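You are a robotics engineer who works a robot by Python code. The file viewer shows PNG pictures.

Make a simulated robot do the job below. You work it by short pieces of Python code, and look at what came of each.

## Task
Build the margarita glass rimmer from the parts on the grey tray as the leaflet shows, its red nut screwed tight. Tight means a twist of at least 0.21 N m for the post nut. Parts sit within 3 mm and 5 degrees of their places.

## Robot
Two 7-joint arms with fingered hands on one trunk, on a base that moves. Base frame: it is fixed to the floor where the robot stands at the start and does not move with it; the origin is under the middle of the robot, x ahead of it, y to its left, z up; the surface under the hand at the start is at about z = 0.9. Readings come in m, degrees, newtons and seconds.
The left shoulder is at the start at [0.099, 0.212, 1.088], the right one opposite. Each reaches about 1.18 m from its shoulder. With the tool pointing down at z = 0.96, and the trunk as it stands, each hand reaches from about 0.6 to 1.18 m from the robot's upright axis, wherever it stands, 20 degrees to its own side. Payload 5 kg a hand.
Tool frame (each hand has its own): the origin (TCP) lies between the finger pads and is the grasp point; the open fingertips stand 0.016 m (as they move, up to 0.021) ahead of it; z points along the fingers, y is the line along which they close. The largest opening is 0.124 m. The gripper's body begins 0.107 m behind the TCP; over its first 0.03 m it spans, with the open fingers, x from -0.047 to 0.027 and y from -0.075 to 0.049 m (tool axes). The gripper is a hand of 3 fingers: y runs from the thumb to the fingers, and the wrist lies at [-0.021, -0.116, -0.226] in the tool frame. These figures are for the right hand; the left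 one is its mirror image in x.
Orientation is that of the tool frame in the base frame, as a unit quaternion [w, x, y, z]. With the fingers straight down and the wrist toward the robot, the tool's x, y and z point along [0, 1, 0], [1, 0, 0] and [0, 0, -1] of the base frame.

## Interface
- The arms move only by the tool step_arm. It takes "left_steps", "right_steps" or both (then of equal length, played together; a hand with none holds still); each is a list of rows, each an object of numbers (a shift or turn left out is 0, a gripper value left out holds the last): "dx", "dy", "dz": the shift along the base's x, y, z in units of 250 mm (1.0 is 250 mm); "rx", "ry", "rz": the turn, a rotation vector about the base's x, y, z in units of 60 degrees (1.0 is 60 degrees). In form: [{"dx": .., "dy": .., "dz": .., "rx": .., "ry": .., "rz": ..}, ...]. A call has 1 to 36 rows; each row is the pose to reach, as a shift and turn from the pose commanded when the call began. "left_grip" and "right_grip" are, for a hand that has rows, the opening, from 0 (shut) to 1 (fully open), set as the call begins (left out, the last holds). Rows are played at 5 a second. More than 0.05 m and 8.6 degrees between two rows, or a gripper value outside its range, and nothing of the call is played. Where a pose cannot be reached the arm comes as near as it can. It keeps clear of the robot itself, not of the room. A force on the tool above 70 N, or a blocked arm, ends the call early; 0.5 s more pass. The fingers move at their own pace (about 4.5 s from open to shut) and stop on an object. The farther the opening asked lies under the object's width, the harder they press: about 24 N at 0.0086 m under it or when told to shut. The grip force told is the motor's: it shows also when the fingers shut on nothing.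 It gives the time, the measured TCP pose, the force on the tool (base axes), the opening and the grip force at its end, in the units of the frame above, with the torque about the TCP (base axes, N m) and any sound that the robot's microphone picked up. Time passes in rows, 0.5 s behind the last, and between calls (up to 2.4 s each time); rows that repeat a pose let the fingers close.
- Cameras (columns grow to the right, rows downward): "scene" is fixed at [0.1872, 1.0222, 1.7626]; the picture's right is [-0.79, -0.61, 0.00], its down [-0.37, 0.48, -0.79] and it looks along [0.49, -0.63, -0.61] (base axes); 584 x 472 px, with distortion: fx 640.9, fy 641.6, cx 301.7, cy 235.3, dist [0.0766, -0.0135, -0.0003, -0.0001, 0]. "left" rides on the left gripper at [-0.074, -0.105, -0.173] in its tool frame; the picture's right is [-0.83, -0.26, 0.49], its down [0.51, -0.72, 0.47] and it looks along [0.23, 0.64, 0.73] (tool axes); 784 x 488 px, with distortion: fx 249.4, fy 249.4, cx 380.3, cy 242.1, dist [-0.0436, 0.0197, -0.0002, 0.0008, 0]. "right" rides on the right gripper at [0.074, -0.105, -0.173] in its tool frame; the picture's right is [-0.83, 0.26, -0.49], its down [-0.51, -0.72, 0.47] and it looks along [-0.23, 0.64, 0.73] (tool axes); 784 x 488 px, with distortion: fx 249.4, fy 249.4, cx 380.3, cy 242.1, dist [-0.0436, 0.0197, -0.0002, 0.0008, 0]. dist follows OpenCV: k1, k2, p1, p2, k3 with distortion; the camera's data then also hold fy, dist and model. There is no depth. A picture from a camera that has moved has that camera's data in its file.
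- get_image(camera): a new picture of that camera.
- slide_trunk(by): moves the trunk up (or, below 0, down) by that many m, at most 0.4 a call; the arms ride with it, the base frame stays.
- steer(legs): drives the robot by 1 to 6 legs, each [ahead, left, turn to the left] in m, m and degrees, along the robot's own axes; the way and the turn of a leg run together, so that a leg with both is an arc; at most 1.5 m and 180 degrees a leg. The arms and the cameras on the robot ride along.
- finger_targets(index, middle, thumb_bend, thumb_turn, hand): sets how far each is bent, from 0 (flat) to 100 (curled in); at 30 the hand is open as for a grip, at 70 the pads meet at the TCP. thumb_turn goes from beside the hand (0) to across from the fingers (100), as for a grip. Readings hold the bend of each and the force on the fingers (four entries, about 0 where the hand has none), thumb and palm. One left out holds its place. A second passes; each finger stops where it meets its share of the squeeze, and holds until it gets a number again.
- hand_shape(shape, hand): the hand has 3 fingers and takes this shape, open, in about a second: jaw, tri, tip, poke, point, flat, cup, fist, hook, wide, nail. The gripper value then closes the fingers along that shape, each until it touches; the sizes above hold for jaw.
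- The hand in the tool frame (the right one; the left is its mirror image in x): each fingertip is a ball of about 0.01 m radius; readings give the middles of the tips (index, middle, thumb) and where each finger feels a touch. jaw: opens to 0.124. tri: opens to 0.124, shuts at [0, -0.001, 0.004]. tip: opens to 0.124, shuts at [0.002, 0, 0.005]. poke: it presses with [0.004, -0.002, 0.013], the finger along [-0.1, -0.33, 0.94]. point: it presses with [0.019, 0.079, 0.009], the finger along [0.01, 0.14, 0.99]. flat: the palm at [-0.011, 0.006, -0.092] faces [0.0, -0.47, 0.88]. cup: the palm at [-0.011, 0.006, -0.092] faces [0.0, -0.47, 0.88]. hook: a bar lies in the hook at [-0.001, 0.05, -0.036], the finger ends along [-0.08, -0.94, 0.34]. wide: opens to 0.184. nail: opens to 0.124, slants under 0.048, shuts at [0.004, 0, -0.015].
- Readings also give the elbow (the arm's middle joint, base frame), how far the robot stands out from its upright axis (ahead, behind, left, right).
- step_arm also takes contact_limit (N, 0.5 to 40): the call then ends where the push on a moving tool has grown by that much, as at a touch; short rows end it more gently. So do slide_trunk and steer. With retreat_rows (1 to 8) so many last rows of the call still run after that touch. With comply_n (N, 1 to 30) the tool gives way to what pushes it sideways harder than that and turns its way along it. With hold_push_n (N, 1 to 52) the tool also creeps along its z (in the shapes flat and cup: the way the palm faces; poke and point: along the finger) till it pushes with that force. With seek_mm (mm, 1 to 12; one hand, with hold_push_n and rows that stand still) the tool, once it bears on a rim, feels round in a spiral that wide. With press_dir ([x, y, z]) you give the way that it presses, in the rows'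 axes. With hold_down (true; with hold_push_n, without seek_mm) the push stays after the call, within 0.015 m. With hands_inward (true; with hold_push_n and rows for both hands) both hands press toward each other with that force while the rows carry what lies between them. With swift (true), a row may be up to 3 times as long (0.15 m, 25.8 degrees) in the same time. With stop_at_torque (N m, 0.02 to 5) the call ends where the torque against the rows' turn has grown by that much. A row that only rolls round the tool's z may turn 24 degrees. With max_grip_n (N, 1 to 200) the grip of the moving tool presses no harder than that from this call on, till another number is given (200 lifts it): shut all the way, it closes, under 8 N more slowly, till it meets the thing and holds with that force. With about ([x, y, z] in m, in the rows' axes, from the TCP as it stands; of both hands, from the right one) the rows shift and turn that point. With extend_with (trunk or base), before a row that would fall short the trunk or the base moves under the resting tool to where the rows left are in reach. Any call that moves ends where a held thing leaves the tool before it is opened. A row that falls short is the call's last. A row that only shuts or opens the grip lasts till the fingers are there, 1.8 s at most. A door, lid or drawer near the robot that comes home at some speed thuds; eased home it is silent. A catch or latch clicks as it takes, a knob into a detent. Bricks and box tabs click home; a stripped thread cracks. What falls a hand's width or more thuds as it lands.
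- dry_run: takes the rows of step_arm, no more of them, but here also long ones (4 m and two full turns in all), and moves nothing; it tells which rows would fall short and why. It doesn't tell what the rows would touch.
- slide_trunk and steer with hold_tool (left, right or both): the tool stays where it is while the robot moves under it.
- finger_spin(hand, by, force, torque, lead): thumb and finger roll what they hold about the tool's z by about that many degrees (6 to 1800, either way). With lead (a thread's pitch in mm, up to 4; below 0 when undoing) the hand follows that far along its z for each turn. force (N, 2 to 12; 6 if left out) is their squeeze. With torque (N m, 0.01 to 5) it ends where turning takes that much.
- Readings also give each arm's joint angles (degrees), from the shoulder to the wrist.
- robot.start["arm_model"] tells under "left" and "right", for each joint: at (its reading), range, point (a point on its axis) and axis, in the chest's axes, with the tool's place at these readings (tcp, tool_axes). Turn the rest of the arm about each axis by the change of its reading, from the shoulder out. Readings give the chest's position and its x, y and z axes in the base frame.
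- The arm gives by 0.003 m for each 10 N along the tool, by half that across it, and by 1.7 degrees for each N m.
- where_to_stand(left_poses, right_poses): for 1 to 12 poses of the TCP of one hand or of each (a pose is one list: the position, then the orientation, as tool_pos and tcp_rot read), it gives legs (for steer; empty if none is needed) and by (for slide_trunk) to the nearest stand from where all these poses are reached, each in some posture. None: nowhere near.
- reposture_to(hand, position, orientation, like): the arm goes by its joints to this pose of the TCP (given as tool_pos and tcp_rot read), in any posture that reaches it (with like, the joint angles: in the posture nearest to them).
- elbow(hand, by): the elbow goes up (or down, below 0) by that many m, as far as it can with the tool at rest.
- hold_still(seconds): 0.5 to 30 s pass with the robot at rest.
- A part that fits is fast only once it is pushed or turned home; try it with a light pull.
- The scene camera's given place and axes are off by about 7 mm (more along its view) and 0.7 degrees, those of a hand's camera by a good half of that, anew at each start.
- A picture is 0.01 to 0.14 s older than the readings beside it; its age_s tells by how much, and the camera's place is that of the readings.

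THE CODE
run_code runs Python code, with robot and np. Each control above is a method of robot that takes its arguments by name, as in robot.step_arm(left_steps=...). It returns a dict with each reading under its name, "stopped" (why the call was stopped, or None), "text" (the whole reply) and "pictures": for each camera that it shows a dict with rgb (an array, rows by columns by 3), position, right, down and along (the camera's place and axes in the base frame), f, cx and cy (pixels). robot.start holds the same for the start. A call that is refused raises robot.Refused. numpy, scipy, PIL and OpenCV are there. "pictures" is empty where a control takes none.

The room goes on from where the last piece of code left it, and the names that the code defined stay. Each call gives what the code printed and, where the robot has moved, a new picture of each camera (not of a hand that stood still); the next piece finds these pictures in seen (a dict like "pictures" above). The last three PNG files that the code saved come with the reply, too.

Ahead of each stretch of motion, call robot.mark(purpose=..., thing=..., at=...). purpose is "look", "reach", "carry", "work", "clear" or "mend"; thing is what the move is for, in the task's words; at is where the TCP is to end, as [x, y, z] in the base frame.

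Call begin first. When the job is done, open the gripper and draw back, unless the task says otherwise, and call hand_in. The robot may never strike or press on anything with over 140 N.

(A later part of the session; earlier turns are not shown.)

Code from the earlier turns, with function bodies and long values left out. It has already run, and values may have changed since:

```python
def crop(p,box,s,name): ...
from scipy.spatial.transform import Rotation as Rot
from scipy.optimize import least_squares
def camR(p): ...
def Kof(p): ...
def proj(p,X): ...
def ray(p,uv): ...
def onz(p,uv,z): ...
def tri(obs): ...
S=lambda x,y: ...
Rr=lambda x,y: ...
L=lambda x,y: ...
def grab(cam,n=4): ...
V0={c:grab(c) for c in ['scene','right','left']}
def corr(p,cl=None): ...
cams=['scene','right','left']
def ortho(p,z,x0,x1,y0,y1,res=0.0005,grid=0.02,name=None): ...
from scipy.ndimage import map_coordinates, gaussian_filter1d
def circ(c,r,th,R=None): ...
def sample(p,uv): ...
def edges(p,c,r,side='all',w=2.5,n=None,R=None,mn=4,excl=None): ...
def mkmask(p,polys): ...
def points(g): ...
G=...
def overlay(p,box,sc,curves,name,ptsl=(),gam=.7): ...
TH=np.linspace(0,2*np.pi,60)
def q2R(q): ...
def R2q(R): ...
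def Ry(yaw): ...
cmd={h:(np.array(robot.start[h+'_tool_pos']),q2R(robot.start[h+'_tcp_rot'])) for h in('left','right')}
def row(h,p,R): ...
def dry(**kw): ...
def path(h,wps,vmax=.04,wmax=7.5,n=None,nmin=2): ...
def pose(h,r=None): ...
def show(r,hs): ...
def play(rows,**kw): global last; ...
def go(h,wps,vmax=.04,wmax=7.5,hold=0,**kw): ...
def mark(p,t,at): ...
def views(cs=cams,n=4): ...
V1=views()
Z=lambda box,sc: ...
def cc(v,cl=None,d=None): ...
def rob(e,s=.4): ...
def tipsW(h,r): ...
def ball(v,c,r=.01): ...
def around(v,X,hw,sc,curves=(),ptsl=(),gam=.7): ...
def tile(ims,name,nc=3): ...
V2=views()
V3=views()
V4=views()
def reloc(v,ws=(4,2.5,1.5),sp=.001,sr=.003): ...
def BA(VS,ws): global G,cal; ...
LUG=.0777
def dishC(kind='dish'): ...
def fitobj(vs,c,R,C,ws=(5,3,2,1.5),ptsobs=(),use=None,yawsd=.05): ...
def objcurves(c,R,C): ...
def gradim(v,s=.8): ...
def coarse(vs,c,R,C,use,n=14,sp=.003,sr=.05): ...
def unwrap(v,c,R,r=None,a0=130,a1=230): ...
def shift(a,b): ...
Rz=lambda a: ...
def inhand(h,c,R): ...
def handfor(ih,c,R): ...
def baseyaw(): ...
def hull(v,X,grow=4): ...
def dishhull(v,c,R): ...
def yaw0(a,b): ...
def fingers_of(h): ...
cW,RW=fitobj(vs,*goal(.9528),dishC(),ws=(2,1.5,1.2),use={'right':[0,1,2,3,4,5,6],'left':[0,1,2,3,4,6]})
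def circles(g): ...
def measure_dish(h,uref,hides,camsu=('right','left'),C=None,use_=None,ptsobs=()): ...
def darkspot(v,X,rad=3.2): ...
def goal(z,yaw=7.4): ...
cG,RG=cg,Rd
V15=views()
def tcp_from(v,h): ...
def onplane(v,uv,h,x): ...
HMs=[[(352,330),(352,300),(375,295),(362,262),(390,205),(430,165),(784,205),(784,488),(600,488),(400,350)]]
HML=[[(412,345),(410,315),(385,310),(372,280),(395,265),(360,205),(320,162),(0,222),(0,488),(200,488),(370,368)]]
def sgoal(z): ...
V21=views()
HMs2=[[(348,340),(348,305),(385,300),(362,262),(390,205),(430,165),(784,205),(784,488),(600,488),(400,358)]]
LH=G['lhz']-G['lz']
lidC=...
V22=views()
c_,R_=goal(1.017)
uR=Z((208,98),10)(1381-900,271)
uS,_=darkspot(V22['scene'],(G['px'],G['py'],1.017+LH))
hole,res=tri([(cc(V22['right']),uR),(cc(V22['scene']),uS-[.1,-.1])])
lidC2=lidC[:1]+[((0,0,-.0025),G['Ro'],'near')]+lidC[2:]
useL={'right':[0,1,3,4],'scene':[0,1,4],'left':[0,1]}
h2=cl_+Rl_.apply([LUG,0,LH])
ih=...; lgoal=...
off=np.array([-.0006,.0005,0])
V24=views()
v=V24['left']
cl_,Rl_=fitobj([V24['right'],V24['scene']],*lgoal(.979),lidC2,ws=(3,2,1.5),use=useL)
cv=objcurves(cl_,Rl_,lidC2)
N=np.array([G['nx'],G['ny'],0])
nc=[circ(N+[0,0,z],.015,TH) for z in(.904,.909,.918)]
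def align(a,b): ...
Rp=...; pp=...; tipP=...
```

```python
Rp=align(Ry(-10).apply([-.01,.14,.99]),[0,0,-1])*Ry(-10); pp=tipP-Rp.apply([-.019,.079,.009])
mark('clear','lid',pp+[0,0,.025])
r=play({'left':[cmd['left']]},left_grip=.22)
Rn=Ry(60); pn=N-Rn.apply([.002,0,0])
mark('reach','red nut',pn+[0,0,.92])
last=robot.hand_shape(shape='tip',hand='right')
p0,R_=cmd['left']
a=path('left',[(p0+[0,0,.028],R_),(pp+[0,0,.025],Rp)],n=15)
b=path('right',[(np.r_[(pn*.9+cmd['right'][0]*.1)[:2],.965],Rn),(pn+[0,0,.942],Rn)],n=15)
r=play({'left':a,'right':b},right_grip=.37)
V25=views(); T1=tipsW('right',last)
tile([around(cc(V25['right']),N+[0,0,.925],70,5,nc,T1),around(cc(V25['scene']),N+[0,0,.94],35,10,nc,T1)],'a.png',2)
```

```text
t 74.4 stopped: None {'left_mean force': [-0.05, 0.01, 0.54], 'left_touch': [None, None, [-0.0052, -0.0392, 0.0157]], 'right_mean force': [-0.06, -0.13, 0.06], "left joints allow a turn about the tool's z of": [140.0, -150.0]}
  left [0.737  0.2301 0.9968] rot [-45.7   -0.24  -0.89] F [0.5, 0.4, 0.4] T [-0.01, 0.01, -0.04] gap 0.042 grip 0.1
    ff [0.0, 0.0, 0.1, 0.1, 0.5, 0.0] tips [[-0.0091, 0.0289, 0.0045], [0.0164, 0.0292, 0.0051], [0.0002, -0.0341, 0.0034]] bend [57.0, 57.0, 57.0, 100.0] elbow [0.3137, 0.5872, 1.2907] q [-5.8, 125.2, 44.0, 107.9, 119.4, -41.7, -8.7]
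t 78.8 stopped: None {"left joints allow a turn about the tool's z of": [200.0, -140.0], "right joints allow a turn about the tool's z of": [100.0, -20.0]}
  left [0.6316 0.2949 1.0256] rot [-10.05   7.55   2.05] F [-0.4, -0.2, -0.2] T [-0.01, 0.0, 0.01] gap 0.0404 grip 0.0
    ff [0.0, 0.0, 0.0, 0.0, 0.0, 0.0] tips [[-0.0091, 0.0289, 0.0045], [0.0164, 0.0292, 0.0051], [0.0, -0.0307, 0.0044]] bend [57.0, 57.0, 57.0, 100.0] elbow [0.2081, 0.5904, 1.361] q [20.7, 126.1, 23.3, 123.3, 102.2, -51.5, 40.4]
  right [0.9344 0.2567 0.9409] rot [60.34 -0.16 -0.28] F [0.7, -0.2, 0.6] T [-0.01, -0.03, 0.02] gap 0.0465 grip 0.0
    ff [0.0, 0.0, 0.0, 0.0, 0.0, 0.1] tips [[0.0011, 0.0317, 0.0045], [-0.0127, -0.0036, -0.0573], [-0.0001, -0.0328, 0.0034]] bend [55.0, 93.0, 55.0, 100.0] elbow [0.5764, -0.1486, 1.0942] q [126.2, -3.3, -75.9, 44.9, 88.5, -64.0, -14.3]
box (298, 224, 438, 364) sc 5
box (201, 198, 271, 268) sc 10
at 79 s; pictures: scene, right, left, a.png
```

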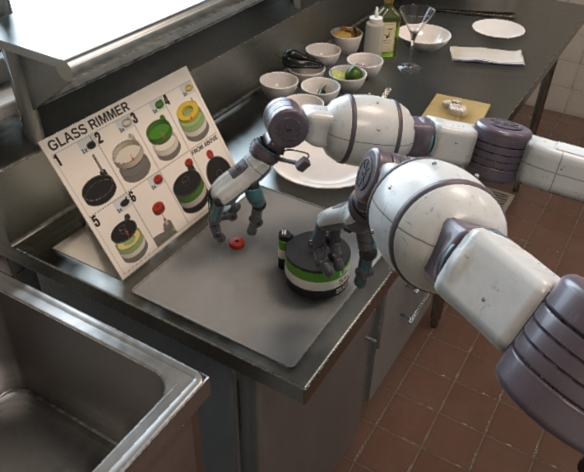

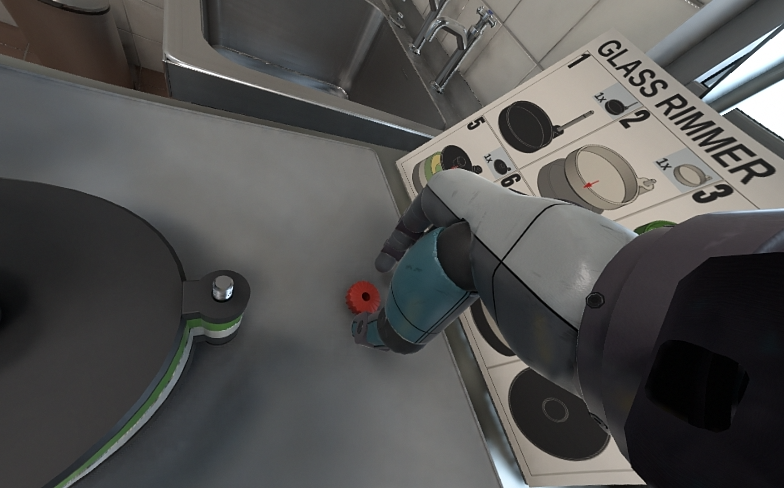

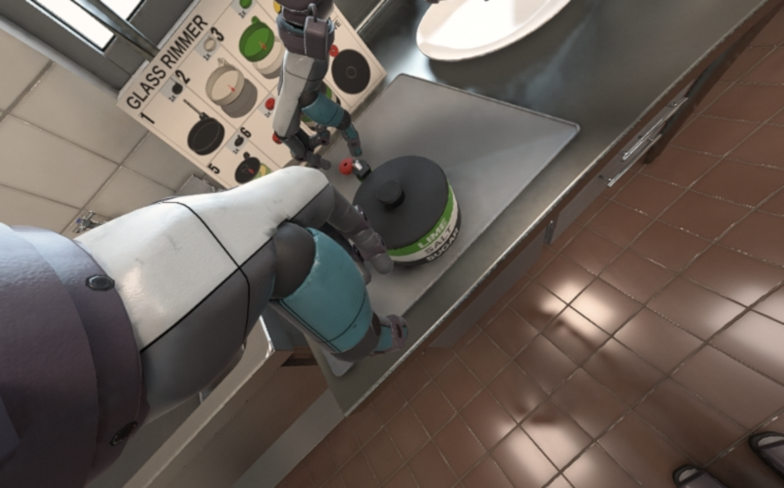

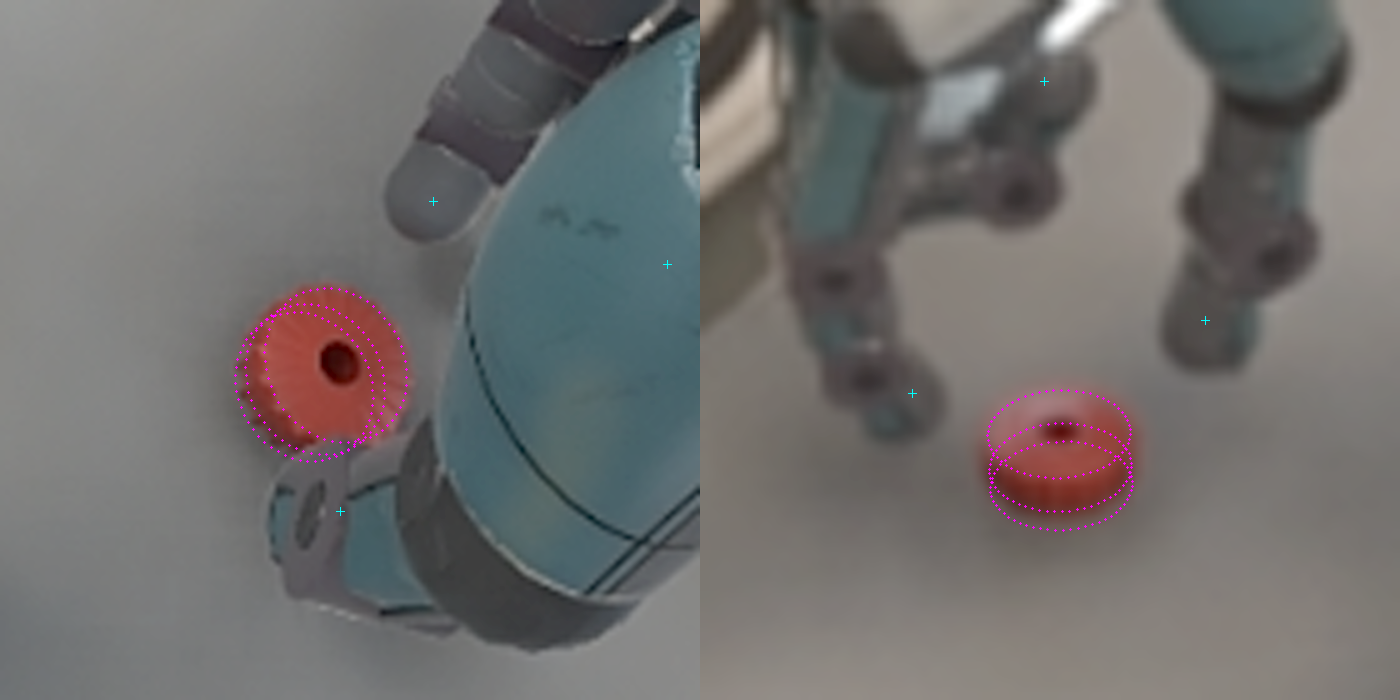

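```python
mark('reach','lid, to hold the rimmer down',pp)
last=robot.hand_shape(shape='point',hand='left'); show(last,['left'])
tp=np.array(last['left_fingertips'][0]); pp=tipP+[0,0,.0115]-Rp.apply(tp); print(pp)
r=play({'left':[(pp+[0,0,dz],Rp) for dz in(.02,.015,.01,.006,.003,.001,-.001,-.003)]},contact_limit=2.5)
mark('work','hold the rimmer down',cmd['left'][0])
r=play({'left':[cmd['left']]*6},hold_push_n=10,hold_down=True)
pn=N-Rn.apply([.0008,-.0005,0])
mark('reach','red nut',pn+[0,0,.92])
r=play({'right':[(pn+[0,0,z],Rn) for z in(.937,.932,.928,.925,.923,.9215,.92,.9185)]},contact_limit=2.0,right_grip=.34)
V26=views(); T1=tipsW('right',last)
tile([around(cc(V26['right']),N+[0,0,.915],70,5,nc,T1),around(cc(V26['scene']),N+[0,0,.93],35,10,nc,T1),around(cc(V26['right']),(G['px'],G['py'],.993),25,14,gam=1.3)],'a.png',3)
show(last,['left'])
```

```text
t 80.4 stopped: None {}
  left [0.6317 0.2948 1.0257] rot [-10.14   7.64   1.98] F [1.0, 0.2, -0.4] T [0.0, 0.01, -0.03] gap 0.0001 grip 0.0
    ff [0.1, 0.1, 0.0, 0.0, 0.1, 0.0] tips [[-0.0189, 0.0839, -0.0026], [0.0148, -0.0105, -0.0629], [-0.0246, 0.0406, -0.0323]] bend [25.0, 96.0, 97.0, 60.0] elbow [0.2081, 0.5904, 1.361] q [20.6, 126.1, 23.4, 123.3, 102.2, -51.6, 40.3]
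[0.6251 0.2951 0.9999]
t 82.8 stopped: stopped in row 8 (left hand): the force on the tool changed by as much as was asked; the commanded pose now lies on the row's line, as far along as the tool got {'left_touch': [[-0.0197, 0.0794, 0.0082], None, None], "left joints allow a turn about the tool's z of": [200.0, -130.0], 'stopped in row 8 (left hand)': "the force on the tool changed by as much as was asked; the commanded pose now lies on the row's line, as far along as the tool got"}
  left [0.625  0.2945 1.0002] rot [-9.97  7.49  1.96] F [0.4, -0.3, 0.2] T [-0.01, -0.07, 0.03] gap 0.1192 grip 0.0
    ff [0.5, 0.0, 0.0, 0.0, 0.0, 0.0] tips [[-0.019, 0.0778, 0.0007], [0.0144, -0.0081, -0.0688], [-0.0225, 0.0364, -0.0316]] bend [28.0, 100.0, 100.0, 87.0] elbow [0.2137, 0.5923, 1.3553] q [19.9, 125.5, 21.8, 125.5, 98.6, -49.7, 43.0]
t 84.3 stopped: None {'left_mean force': [-1.9, 0.1, 7.06], 'left_still pressing with': 10, 'left_touch': [[-0.0223, 0.0841, 0.0066], None, None], 'right_mean force': [0.1, 0.01, 0.0], "left joints allow a turn about the tool's z of": [200.0, -130.0]}
  left [0.6264 0.2935 0.9976] rot [-10.07   6.46   1.47] F [-2.9, 0.6, 9.3] T [-0.35, -0.69, -0.11] gap 0.0 grip 0.2
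    ff [9.5, 0.0, 0.0, 0.0, 0.0, 0.0] tips [[-0.0189, 0.0778, 0.0], [0.0144, -0.0081, -0.0688], [-0.0225, 0.0364, -0.0316]] bend [28.0, 100.0, 100.0, 87.0] elbow [0.2103, 0.5979, 1.3536] q [20.1, 124.8, 21.3, 126.1, 97.0, -48.7, 43.9]
t 86.7 stopped: stopped in row 8 (right hand): the force on the tool changed by as much as was asked; the commanded pose now lies on the row's line, as far along as the tool got {'left_still pressing with': 10, 'left_touch': [[-0.0218, 0.0851, 0.0068], None, None], 'right_touch': [[0.0052, 0.0329, 0.0163], None, None], "right joints allow a turn about the tool's z of": [100.0, -20.0], 'stopped in row 8 (right hand)': "the force on the tool changed by as much as was asked; the commanded pose now lies on the row's line, as far along as the tool got"}
  right [0.9352 0.2586 0.9204] rot [60.34 -0.22 -0.06] F [0.3, 0.0, 1.1] T [0.01, 0.0, 0.0] gap 0.044 grip 0.1
    ff [0.4, 0.1, 0.1, 0.0, 0.1, 0.0] tips [[0.0016, 0.0316, 0.0049], [-0.0127, -0.0036, -0.0573], [-0.0003, -0.0321, 0.0033]] bend [56.0, 93.0, 55.0, 100.0] elbow [0.5722, -0.1547, 1.1021] q [127.7, -2.6, -83.8, 45.5, 95.3, -59.4, -14.3]
box (305, 223, 445, 363) sc 5
box (201, 201, 271, 271) sc 10
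box (202, 249, 252, 299) sc 14
t 86.7 stopped: stopped in row 8 (right hand): the force on the tool changed by as much as was asked; the commanded pose now lies on the row's line, as far along as the tool got {'left_still pressing with': 10, 'left_touch': [[-0.0218, 0.0851, 0.0068], None, None], 'right_touch': [[0.0052, 0.0329, 0.0163], None, None], "right joints allow a turn about the tool's z of": [100.0, -20.0], 'stopped in row 8 (right hand)': "the force on the tool changed by as much as was asked; the commanded pose now lies on the row's line, as far along as the tool got"}
  left [0.6268 0.2932 0.9973] rot [-10.     6.22   1.52] F [-1.6, 0.2, 8.3] T [-0.31, -0.68, -0.01] gap 0.119 grip 0.1
    ff [9.5, 0.0, 0.0, 0.0, 0.0, 0.1] tips [[-0.0192, 0.0772, 0.0008], [0.0144, -0.0081, -0.0688], [-0.0225, 0.0364, -0.0316]] bend [28.0, 100.0, 100.0, 87.0] elbow [0.2092, 0.5956, 1.3527] q [20.1, 124.8, 21.2, 126.2, 96.6, -48.5, 44.3]
at 87 s; pictures: scene, right, left
```

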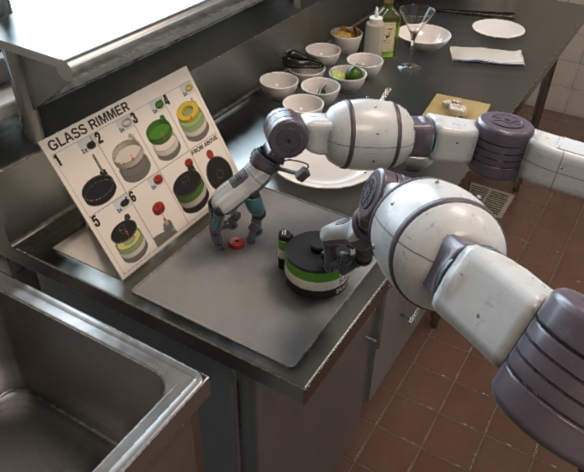

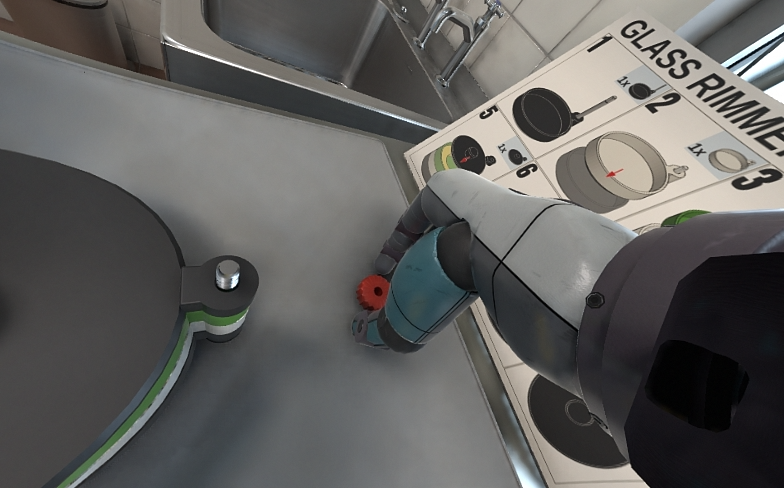

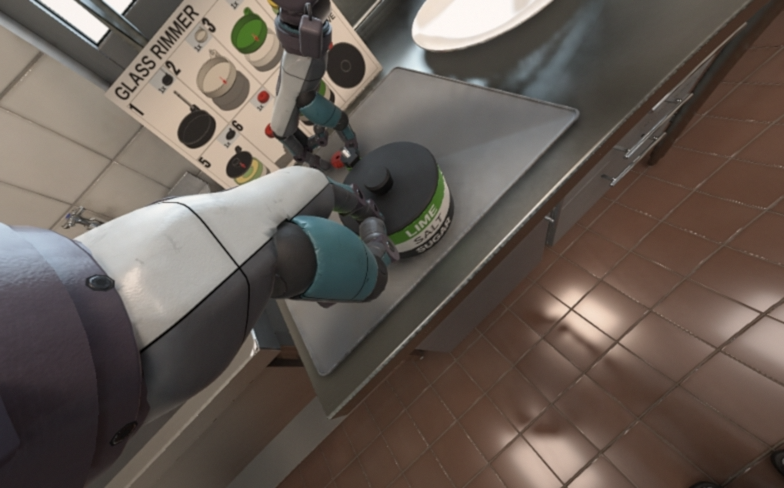

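```python
tile([around(cc(V26['right']),N+[0,0,.915],70,5,nc,T1),around(cc(V26['scene']),N+[0,0,.93],35,10,nc,T1),around(cc(V26['right']),(G['px'],G['py'],.993),25,14,[circ((G['px'],G['py'],G['pz']),.003,TH[::3])],[(G['px']-.0005,G['py']-.004,z) for z in np.arange(.988,.9985,.002)],gam=1.3),around(cc(V25['right']),(G['px'],G['py'],.993),25,14,gam=1.3)],'d.png',2)
p,R=pose('right'); print(R.inv().apply(N+[0,0,.915]-p))
u,du=darkspot(V26['right'],N+[0,0,G['nz']],6); print(du, onz(cc(V26['right']),u,G['nz']), tcp_from(V26['right'],'right'))
```

```text
box (305, 223, 445, 363) sc 5
box (201, 201, 271, 271) sc 10
box (202, 249, 252, 299) sc 14
box (198, 261, 248, 311) sc 14
[ 0.002  -0.0012  0.0054]
[-0.5733 -1.198 ] [[0.9325 0.2597 0.9192]] [0.9336 0.26   0.9209]
at 87 s; pictures: d.png
```

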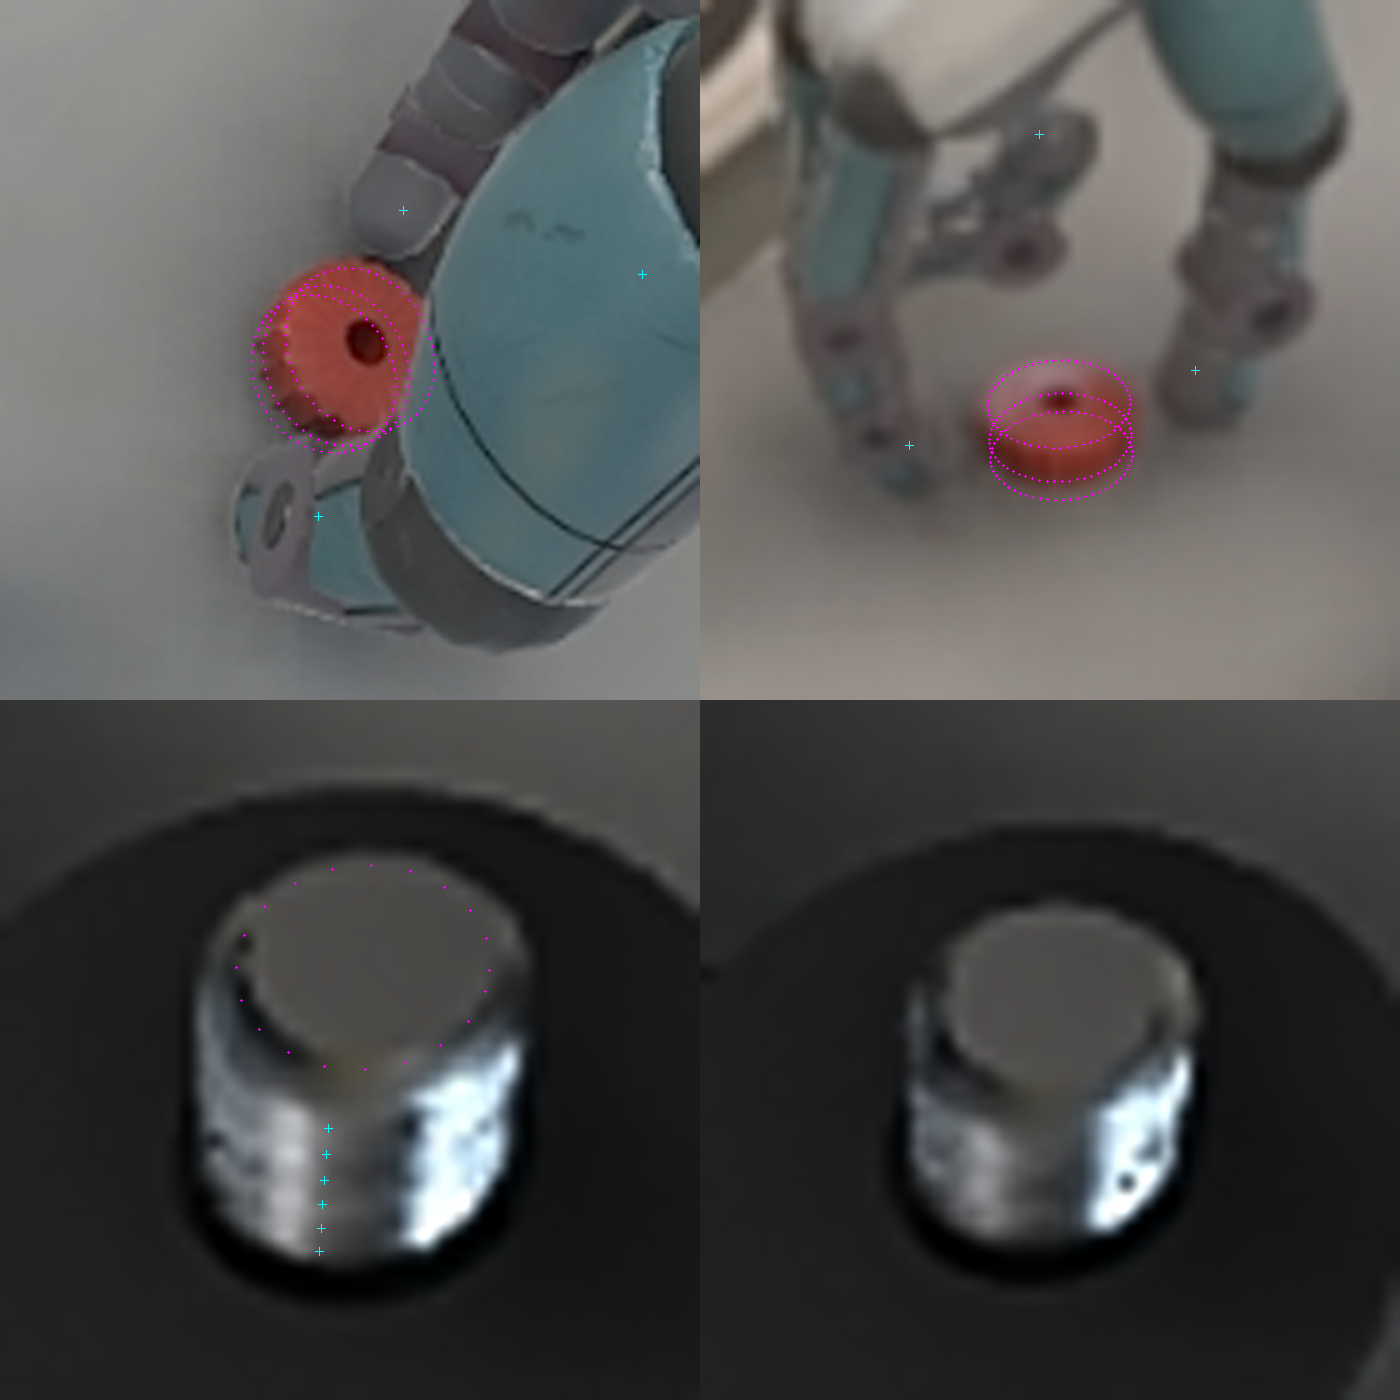

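```python
p0,R_=cmd['right']; p0=np.array([.9344,.2589,.9203]); cmd['right']=(p0,R_); ax=R_.apply([1,0,0])
dR=Rot.from_rotvec(ax*np.radians(-.8)); piv=p0+R_.apply([0,.028,.015]); p1=piv+dR.apply(p0-piv)+ax*.0004; R1=dR*R_
r=play({'right':path('right',[(p1,R1)],n=3)+[(p1,R1)]*8},right_grip=0.05,max_grip_n=6)
if r['right_finger forces'][4]>1.5 and r['right_finger_gap']>.022:
    mark('carry','red nut',[G['px'],G['py'],1.014])
    r=go('right',[(p1+[0,0,.02],R1)],vmax=.008)
V27=views(); T1=tipsW('right',last)
tile([around(cc(V27['right']),N+[0,0,.935],70,5,[],T1),around(cc(V27['scene']),N+[0,0,.94],35,10,[],T1)],'a.png',2)
```

```text
t 88.9 stopped: None {'left_mean force': [-1.35, 0.95, 9.47], 'left_still pressing with': 10, 'left_touch': [[-0.0205, 0.0843, 0.0076], None, None], 'right_mean force': [0.51, -0.15, 2.59], 'right_touch': [[0.0001, 0.0146, 0.0051], None, [0.0028, -0.0191, 0.007]], "right joints allow a turn about the tool's z of": [100.0, -20.0]}
  right [0.9332 0.2586 0.9204] rot [60.21 -0.4   0.61] F [0.3, -0.1, 3.5] T [-0.08, 0.03, -0.02] gap 0.0251 grip 5.9
    ff [5.9, 0.1, 0.0, 0.1, 8.5, 0.0] tips [[0.0018, 0.0222, 0.0052], [-0.012, -0.0036, -0.0715], [-0.0001, -0.0236, 0.0042]] bend [61.0, 100.0, 62.0, 100.0] elbow [0.5743, -0.16, 1.1058] q [127.5, -1.9, -83.6, 46.6, 95.1, -58.8, -13.9]
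t 90.9 stopped: None {'left_still pressing with': 10, 'left_touch': [[-0.0224, 0.0837, 0.0072], None, None], 'right_touch': [[0.0005, 0.0148, 0.0053], None, [0.0019, -0.016, 0.0041]], "right joints allow a turn about the tool's z of": [100.0, -20.0]}
  right [0.933  0.2589 0.9382] rot [60.21 -0.4   0.61] F [-0.5, -0.1, 0.2] T [-0.02, 0.0, -0.02] gap 0.0249 grip 6.2
    ff [5.7, 0.0, 0.0, 0.0, 5.8, 0.0] tips [[0.0018, 0.0222, 0.0052], [-0.012, -0.0036, -0.0715], [-0.0001, -0.0236, 0.0042]] bend [61.0, 100.0, 62.0, 100.0] elbow [0.5759, -0.159, 1.1122] q [128.4, -2.3, -82.6, 45.8, 95.2, -60.1, -14.1]
box (306, 222, 446, 362) sc 5
box (201, 198, 271, 268) sc 10
at 91 s; pictures: scene, right, left, a.png
```

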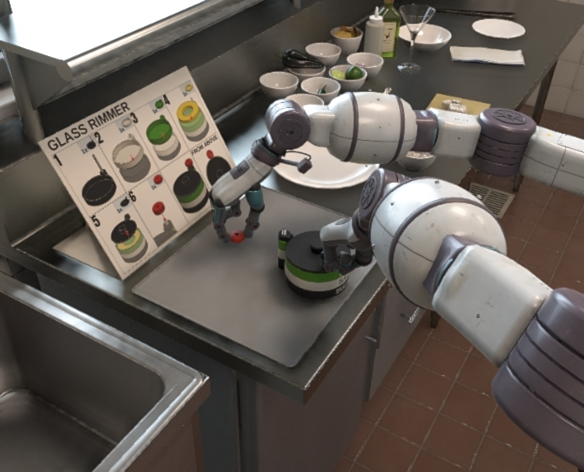

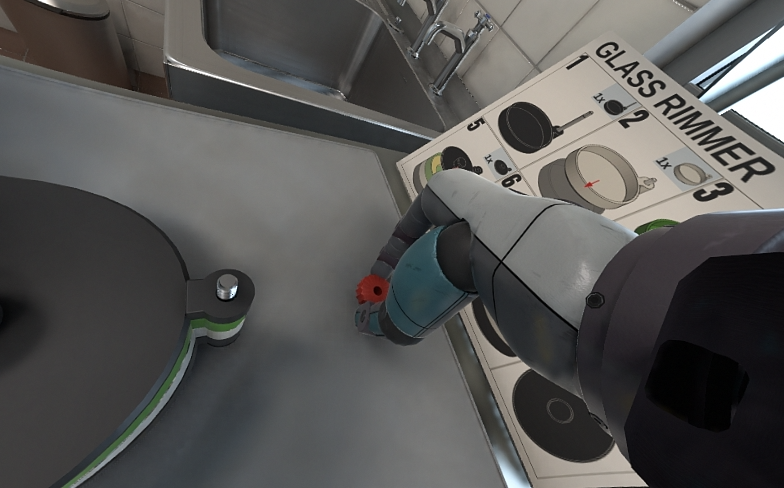

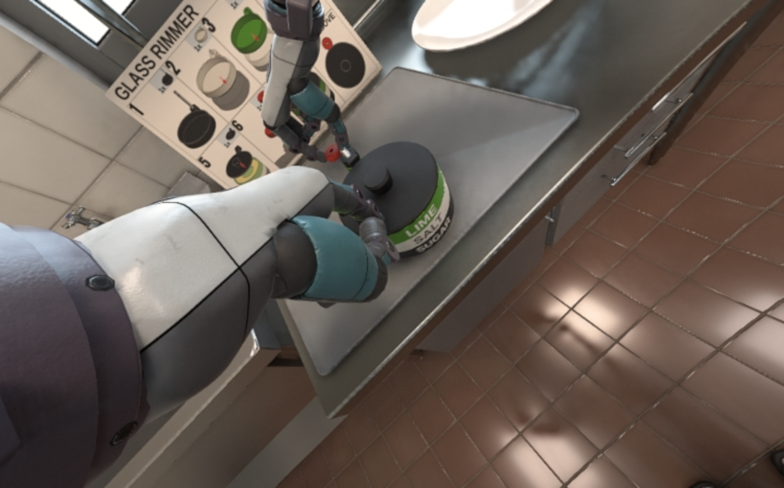

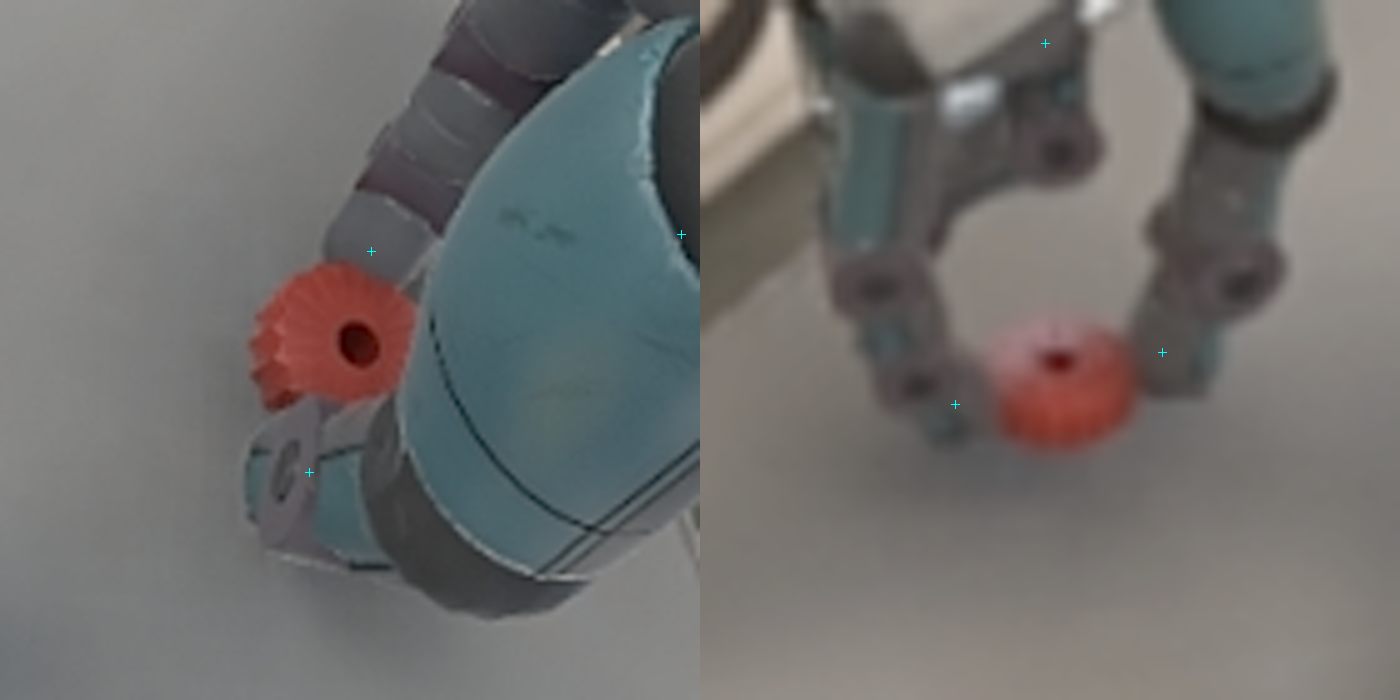

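```python
def nuthole(V,guess,cs=('right','scene')):
    obs=[(cc(V[c]),darkspot(V[c],guess,{'right':6.5,'scene':3,'left':4}[c])[0]) for c in cs]
    X=tri(obs)[0]; s=least_squares(lambda X:np.concatenate([proj(q,X)[0]-u for q,u in obs]),X); print('nut hole',s.x,s.fun.round(2)); return s.x
nh=nuthole(V27,N+[0,0,.9375]); ih=inhand('right',nh,Rz(0)); print(ih[0])
PP=np.array([G['px'],G['py'],0])
hp,hR=handfor(ih,PP+[0,0,1.022],Rz(25)); p0,R_=cmd['right']
r=go('right',[(p0+[-.005,0,.045],R_),(np.r_[(p0*.65+hp*.35)[:2],1.027],Rz(8)*R_),(np.r_[(p0*.15+hp*.85)[:2],1.035],hR),(hp,hR)],vmax=.022)
V28=views(); nh=nuthole(V28,PP+[0,0,1.022]); nh3=nuthole(V28,nh,cams)
def nutcv(c): return [circ(c-[0,0,dz],r_,TH[::2]) for dz,r_ in((.002,.0155),(.012,.0155),(0,.0035))]
def nutpics(V,c,name='a.png'): tile([around(cc(V[k]),c-[0,0,.01],hw,s_,cv,[PP+[0,0,G['pz']]] if cv else []) for cv in(nutcv(c),[]) for k,hw,s_ in(('right',45,6),('scene',18,15),('left',27,10))],name,3)
nutpics(V28,nh3)
```

```text
nut hole [0.9318 0.2592 0.9385] [-0.14  0.06 -0.27 -0.25]
[ 0.002  -0.0008  0.0013]
t 93.4 stopped: None {'left_still pressing with': 10, 'left_touch': [[-0.0214, 0.0841, 0.0077], None, None], 'right_touch': [[0.0002, 0.0147, 0.0054], None, [0.0024, -0.0167, 0.0039]], "right joints allow a turn about the tool's z of": [160.0, -50.0]}
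  right [0.8187 0.2428 1.0209] rot [85.19 -0.39  1.02] F [1.0, 0.3, -1.3] T [0.04, 0.0, -0.05] gap 0.0249 grip 6.0
    ff [5.8, 0.1, 0.0, 0.0, 5.9, 0.0] tips [[0.0018, 0.0222, 0.0052], [-0.012, -0.0036, -0.0715], [-0.0001, -0.0236, 0.0042]] bend [61.0, 100.0, 62.0, 100.0] elbow [0.5762, -0.2268, 1.1405] q [131.5, 5.8, -77.7, 63.9, 106.1, -69.7, -27.7]
nut hole [0.8192 0.2424 1.0203] [-0.25  0.01 -0.42 -0.34]
nut hole [0.8193 0.2427 1.02  ] [-0.57 -0.17 -0.22 -0.12  0.19 -0.18]
box (327, 249, 417, 339) sc 6
box (265, 205, 301, 241) sc 15
box (309, 115, 363, 169) sc 10
box (327, 249, 417, 339) sc 6
box (265, 205, 301, 241) sc 15
box (309, 115, 363, 169) sc 10
at 93 s; pictures: scene, right, a.png
```

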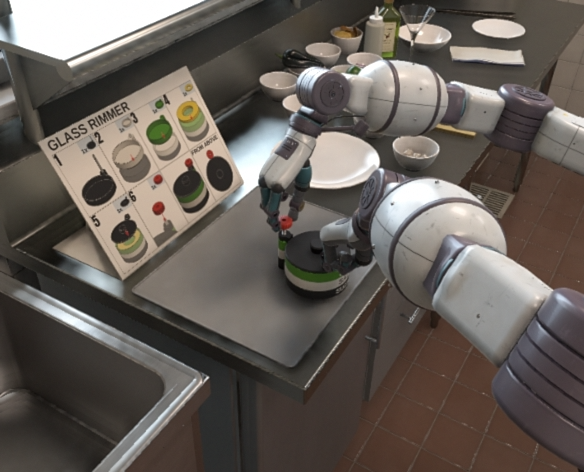

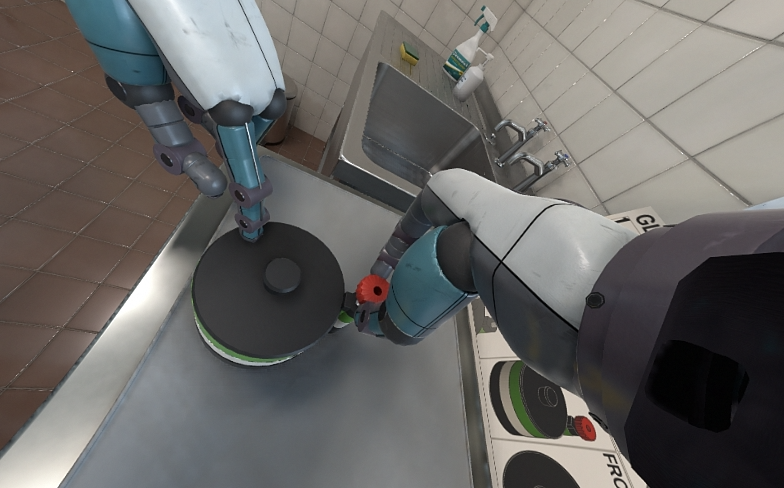

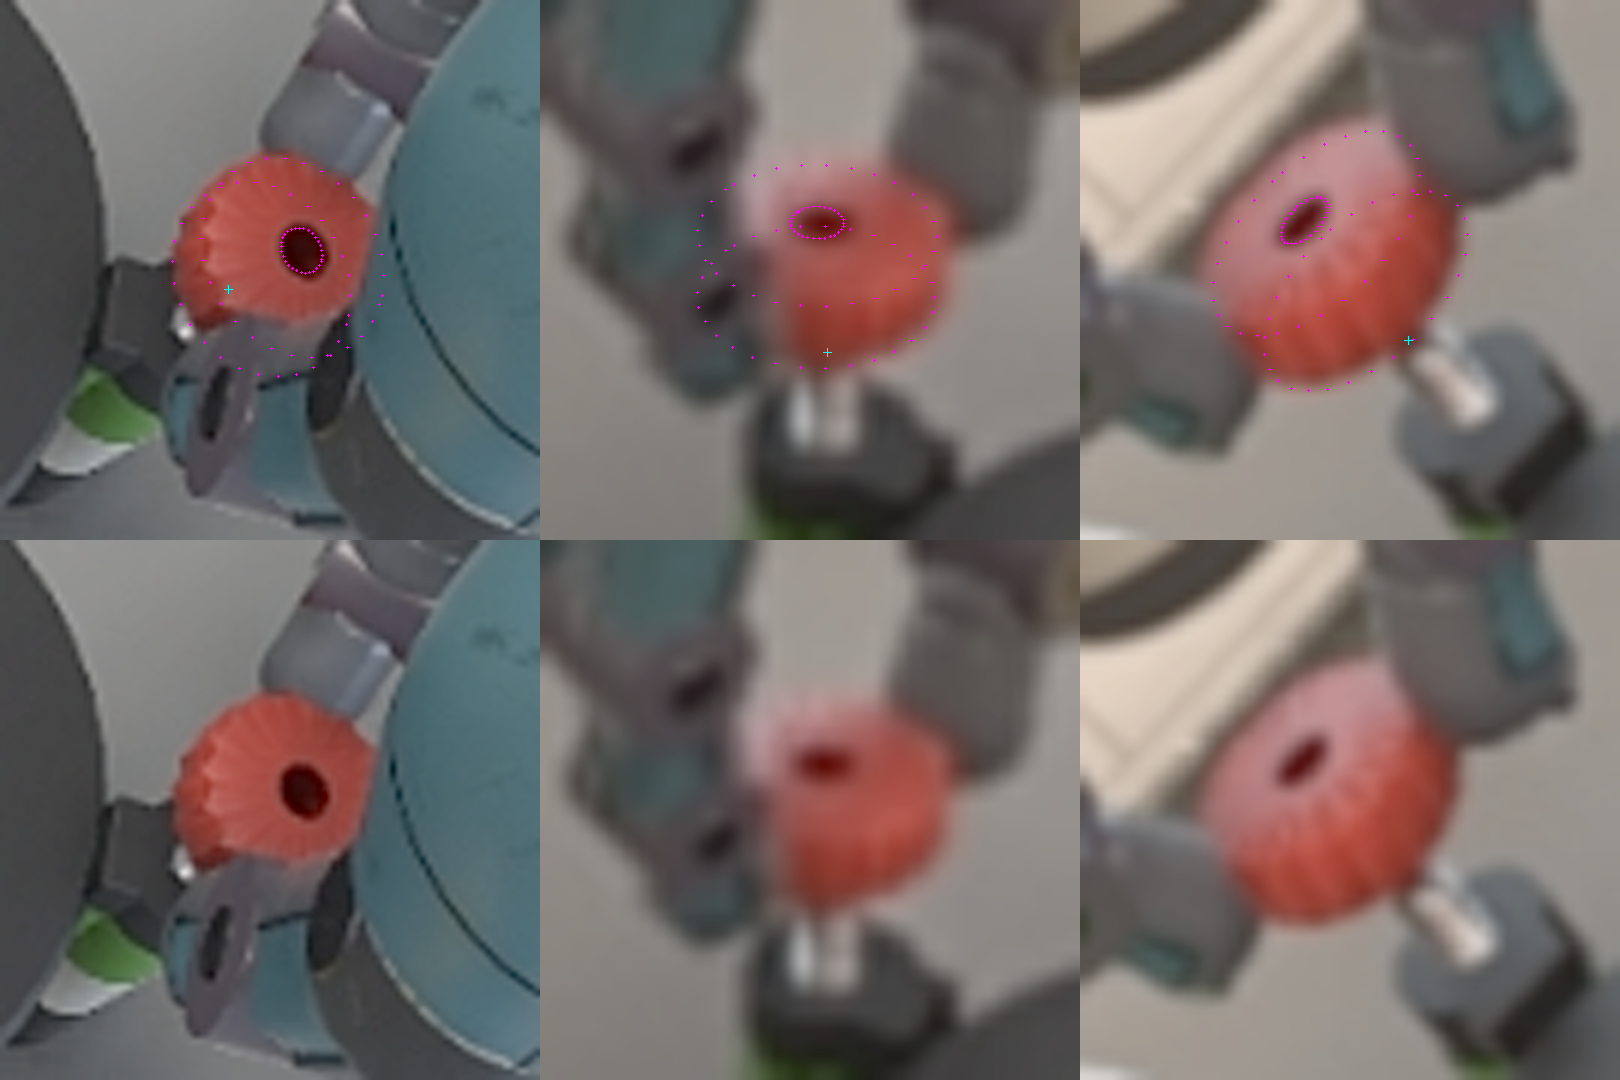

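```python
_circles1=circles
def circles(g): return _circles1(g)+[('L',tuple(cl_),G['lR'],'far',cams),('L',tuple(cl_-[0,0,.0030]),G['Ro'],'near',cams),('L',tuple(cG-[0,0,.022]),G['Ro'],'near',cams),('L',tuple(cW-[0,0,.022]),G['Ro'],'near',cams),('L',(G['px'],G['py'],.9868),G['lr'],'far',['left'])]
v=V28['right']; mkmask(v,HMs+[[(230,200),(272,200),(270,246),(236,246)],[(350,270),(395,270),(395,340),(352,340)]]); v.update(objs='LB',pts={}); reloc(v,(2.5,1.5),.0007,.002)
v=V28['left']; mkmask(v,[[(300,165),(345,180),(385,215),(402,258),(390,305),(280,305)]]); v.update(objs='LB',pts={}); reloc(v,(2.5,1.5),.0007,.002)
nh3=nuthole(V28,nh3,cams)
def redness(v,uv): I=sample(v,uv); return (I[...,0]-I[...,1])
def silpts(v,c,angs):
    q=cc(v); u0_=proj(q,c-[0,0,.006])[0]; out=[]; Rpx=np.linalg.norm(proj(q,circ(c-[0,0,.006],.016,TH))-u0_,axis=1).max()
    for a in np.radians(angs):
        d=np.array([np.cos(a),np.sin(a)]); s=np.arange(.5*Rpx,1.6*Rpx,.05); rr=redness(v,u0_+s[:,None]*d); g=gaussian_filter1d(rr,14,order=1); out.append(u0_+d*s[g.argmin()])
    return np.array(out)
from scipy.spatial import ConvexHull
def sildist(q,c,R,m,U):
    X=c+R.apply(np.concatenate([circ((0,0,-m[1]),m[0],TH[:-1]),circ((0,0,-m[2]),m[0],TH[:-1])])); eq=ConvexHull(proj(q,X)).equations; return (U@eq[:,:2].T+eq[:,2]).max(1)
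N0=N+[0,0,G['nz']]; D=[(cc(v),silpts(v,N0,np.arange(0,360,10))) for v in(V1['right'],V2['right'],V21['right'],V21['left'],V15['left'],V0['scene'],V0['left'])]
s=least_squares(lambda m:np.concatenate([sildist(q,N0,Rz(0),m,U)-m[3] for q,U in D]),[.0155,.002,.012,0],x_scale=[.001]*3+[1],loss='soft_l1',f_scale=.4); nm=s.x; print(nm,s.fun.std())
def nutfit(V,c,angs):
    D=[(cc(V[k]),silpts(V[k],c,a),darkspot(V[k],c,{'right':6.5,'scene':3,'left':4}[k])[0]) for k,a in angs.items()]
    s=least_squares(lambda x:np.concatenate([np.r_[sildist(q,x[:3],Rot.from_rotvec([x[3],x[4],0]),nm,U+x[5+2*i:7+2*i])-nm[3],3*(proj(q,x[:3])[0]-u-x[5+2*i:7+2*i]),x[5+2*i:7+2*i]] for i,(q,U,u) in enumerate(D)]),np.r_[c,0,0,np.zeros(2*len(D))],x_scale=[.001]*3+[.05]*2+[1]*2*len(D),loss='soft_l1',f_scale=.4)
    R=Rot.from_rotvec([s.x[3],s.x[4],0]); print('top',s.x[:3],'tilt xy',np.degrees(s.x[3:5]),'bottom',s.x[:3]+R.apply([0,0,-.0152]),s.fun.std(),s.x[5:]); return s.x[:3],R
angs={'right':np.r_[np.arange(135,265,10),np.arange(315,335,10)],'scene':np.r_[np.arange(0,70,12),np.arange(255,295,12)],'left':np.r_[np.arange(-10,40,10),np.arange(70,120,10),np.arange(180,285,10)]}
cn,Rnut=nutfit(V28,nh3,angs)
_=nutfit(V27,np.array([.9318,.2592,.9385]),{'right':angs['right'],'scene':np.r_[np.arange(20,140,10),np.arange(220,320,10)]})
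```

```text
reloc right [-0.0007  0.0001  0.0009 -0.0011  0.0002 -0.0007] 14.1 169
reloc left [ 0.0001 -0.0002  0.     -0.0001 -0.0007  0.0004] 10.7 157
nut hole [0.8185 0.2426 1.0203] [-0.2  -0.16 -0.03 -0.08  0.16 -0.  ]
[ 0.016   0.0002  0.0104 -0.4119] 0.6309239984414834
top [0.8181 0.2426 1.0206] tilt xy [-0.2435 -1.7713] bottom [0.8186 0.2425 1.0054] 0.9722561787366484 [-0.0374 -0.1108 -0.1016 -0.2307  0.1412 -0.0724]
top [0.9319 0.2592 0.9385] tilt xy [-1.3728 -2.624 ] bottom [0.9326 0.2589 0.9234] 1.0188913550445158 [-0.0826  0.0333 -0.1945 -0.199 ]
at 93 s; pictures: none, as the robot has not moved
```

```python
ih=inhand('right',np.array([.8184,.2426,1.0205]),Rz(0))
ws=[handfor(ih,PP+[0,0,z],Rz(0)) for z in(1.0195,1.018,1.0165,1.0155,1.0145,1.0135,1.0125,1.0115,1.0105,1.0095)]
r=play({'right':ws},contact_limit=2.0)
V29=views(); V29['left']['d']=V28['left']['d']
v=V29['right']; v['mask']=V28['right']['mask']; v.update(objs='LB',pts={}); reloc(v,(2.5,1.5),.0007,.002)
p,R=pose('right'); nh3=nuthole(V29,p+R.apply(ih[0]),cams); cn,Rnut=nutfit(V29,nh3,angs); nutpics(V29,nh3)
```

```text
t 95.6 stopped: None {'left_still pressing with': 10, 'left_touch': [[-0.0214, 0.0839, 0.0075], None, None], 'right_touch': [[0.0001, 0.0148, 0.0046], None, [0.0029, -0.016, 0.0044]], "right joints allow a turn about the tool's z of": [160.0, -50.0]}
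  right [0.8185 0.2442 1.011 ] rot [85.19 -0.14  0.68] F [0.2, 0.1, 0.2] T [0.02, 0.0, 0.02] gap 0.0249 grip 5.7
    ff [5.8, 0.1, 0.0, 0.1, 5.8, 0.1] tips [[0.0018, 0.0222, 0.0052], [-0.012, -0.0036, -0.0715], [0.0012, -0.0243, 0.0037]] bend [61.0, 100.0, 62.0, 100.0] elbow [0.576, -0.2242, 1.1344] q [130.7, 5.9, -77.9, 64.3, 105.6, -69.5, -27.6]
reloc right [ 0.0003  0.0005  0.0003  0.0002 -0.001   0.0002] 13.2 168
nut hole [0.8175 0.2424 1.0094] [-0.07 -0.04  0.04 -0.08  0.15 -0.01]
top [0.817  0.2423 1.0097] tilt xy [-0.6153 -1.777 ] bottom [0.8175 0.2421 0.9945] 0.9767865542400611 [-0.0014 -0.127   0.026  -0.1845  0.1497 -0.1114]
box (327, 249, 417, 339) sc 6
box (266, 210, 302, 246) sc 15
box (314, 122, 368, 176) sc 10
box (327, 249, 417, 339) sc 6
box (266, 210, 302, 246) sc 15
box (314, 122, 368, 176) sc 10
at 96 s; pictures: scene, right, a.png
```

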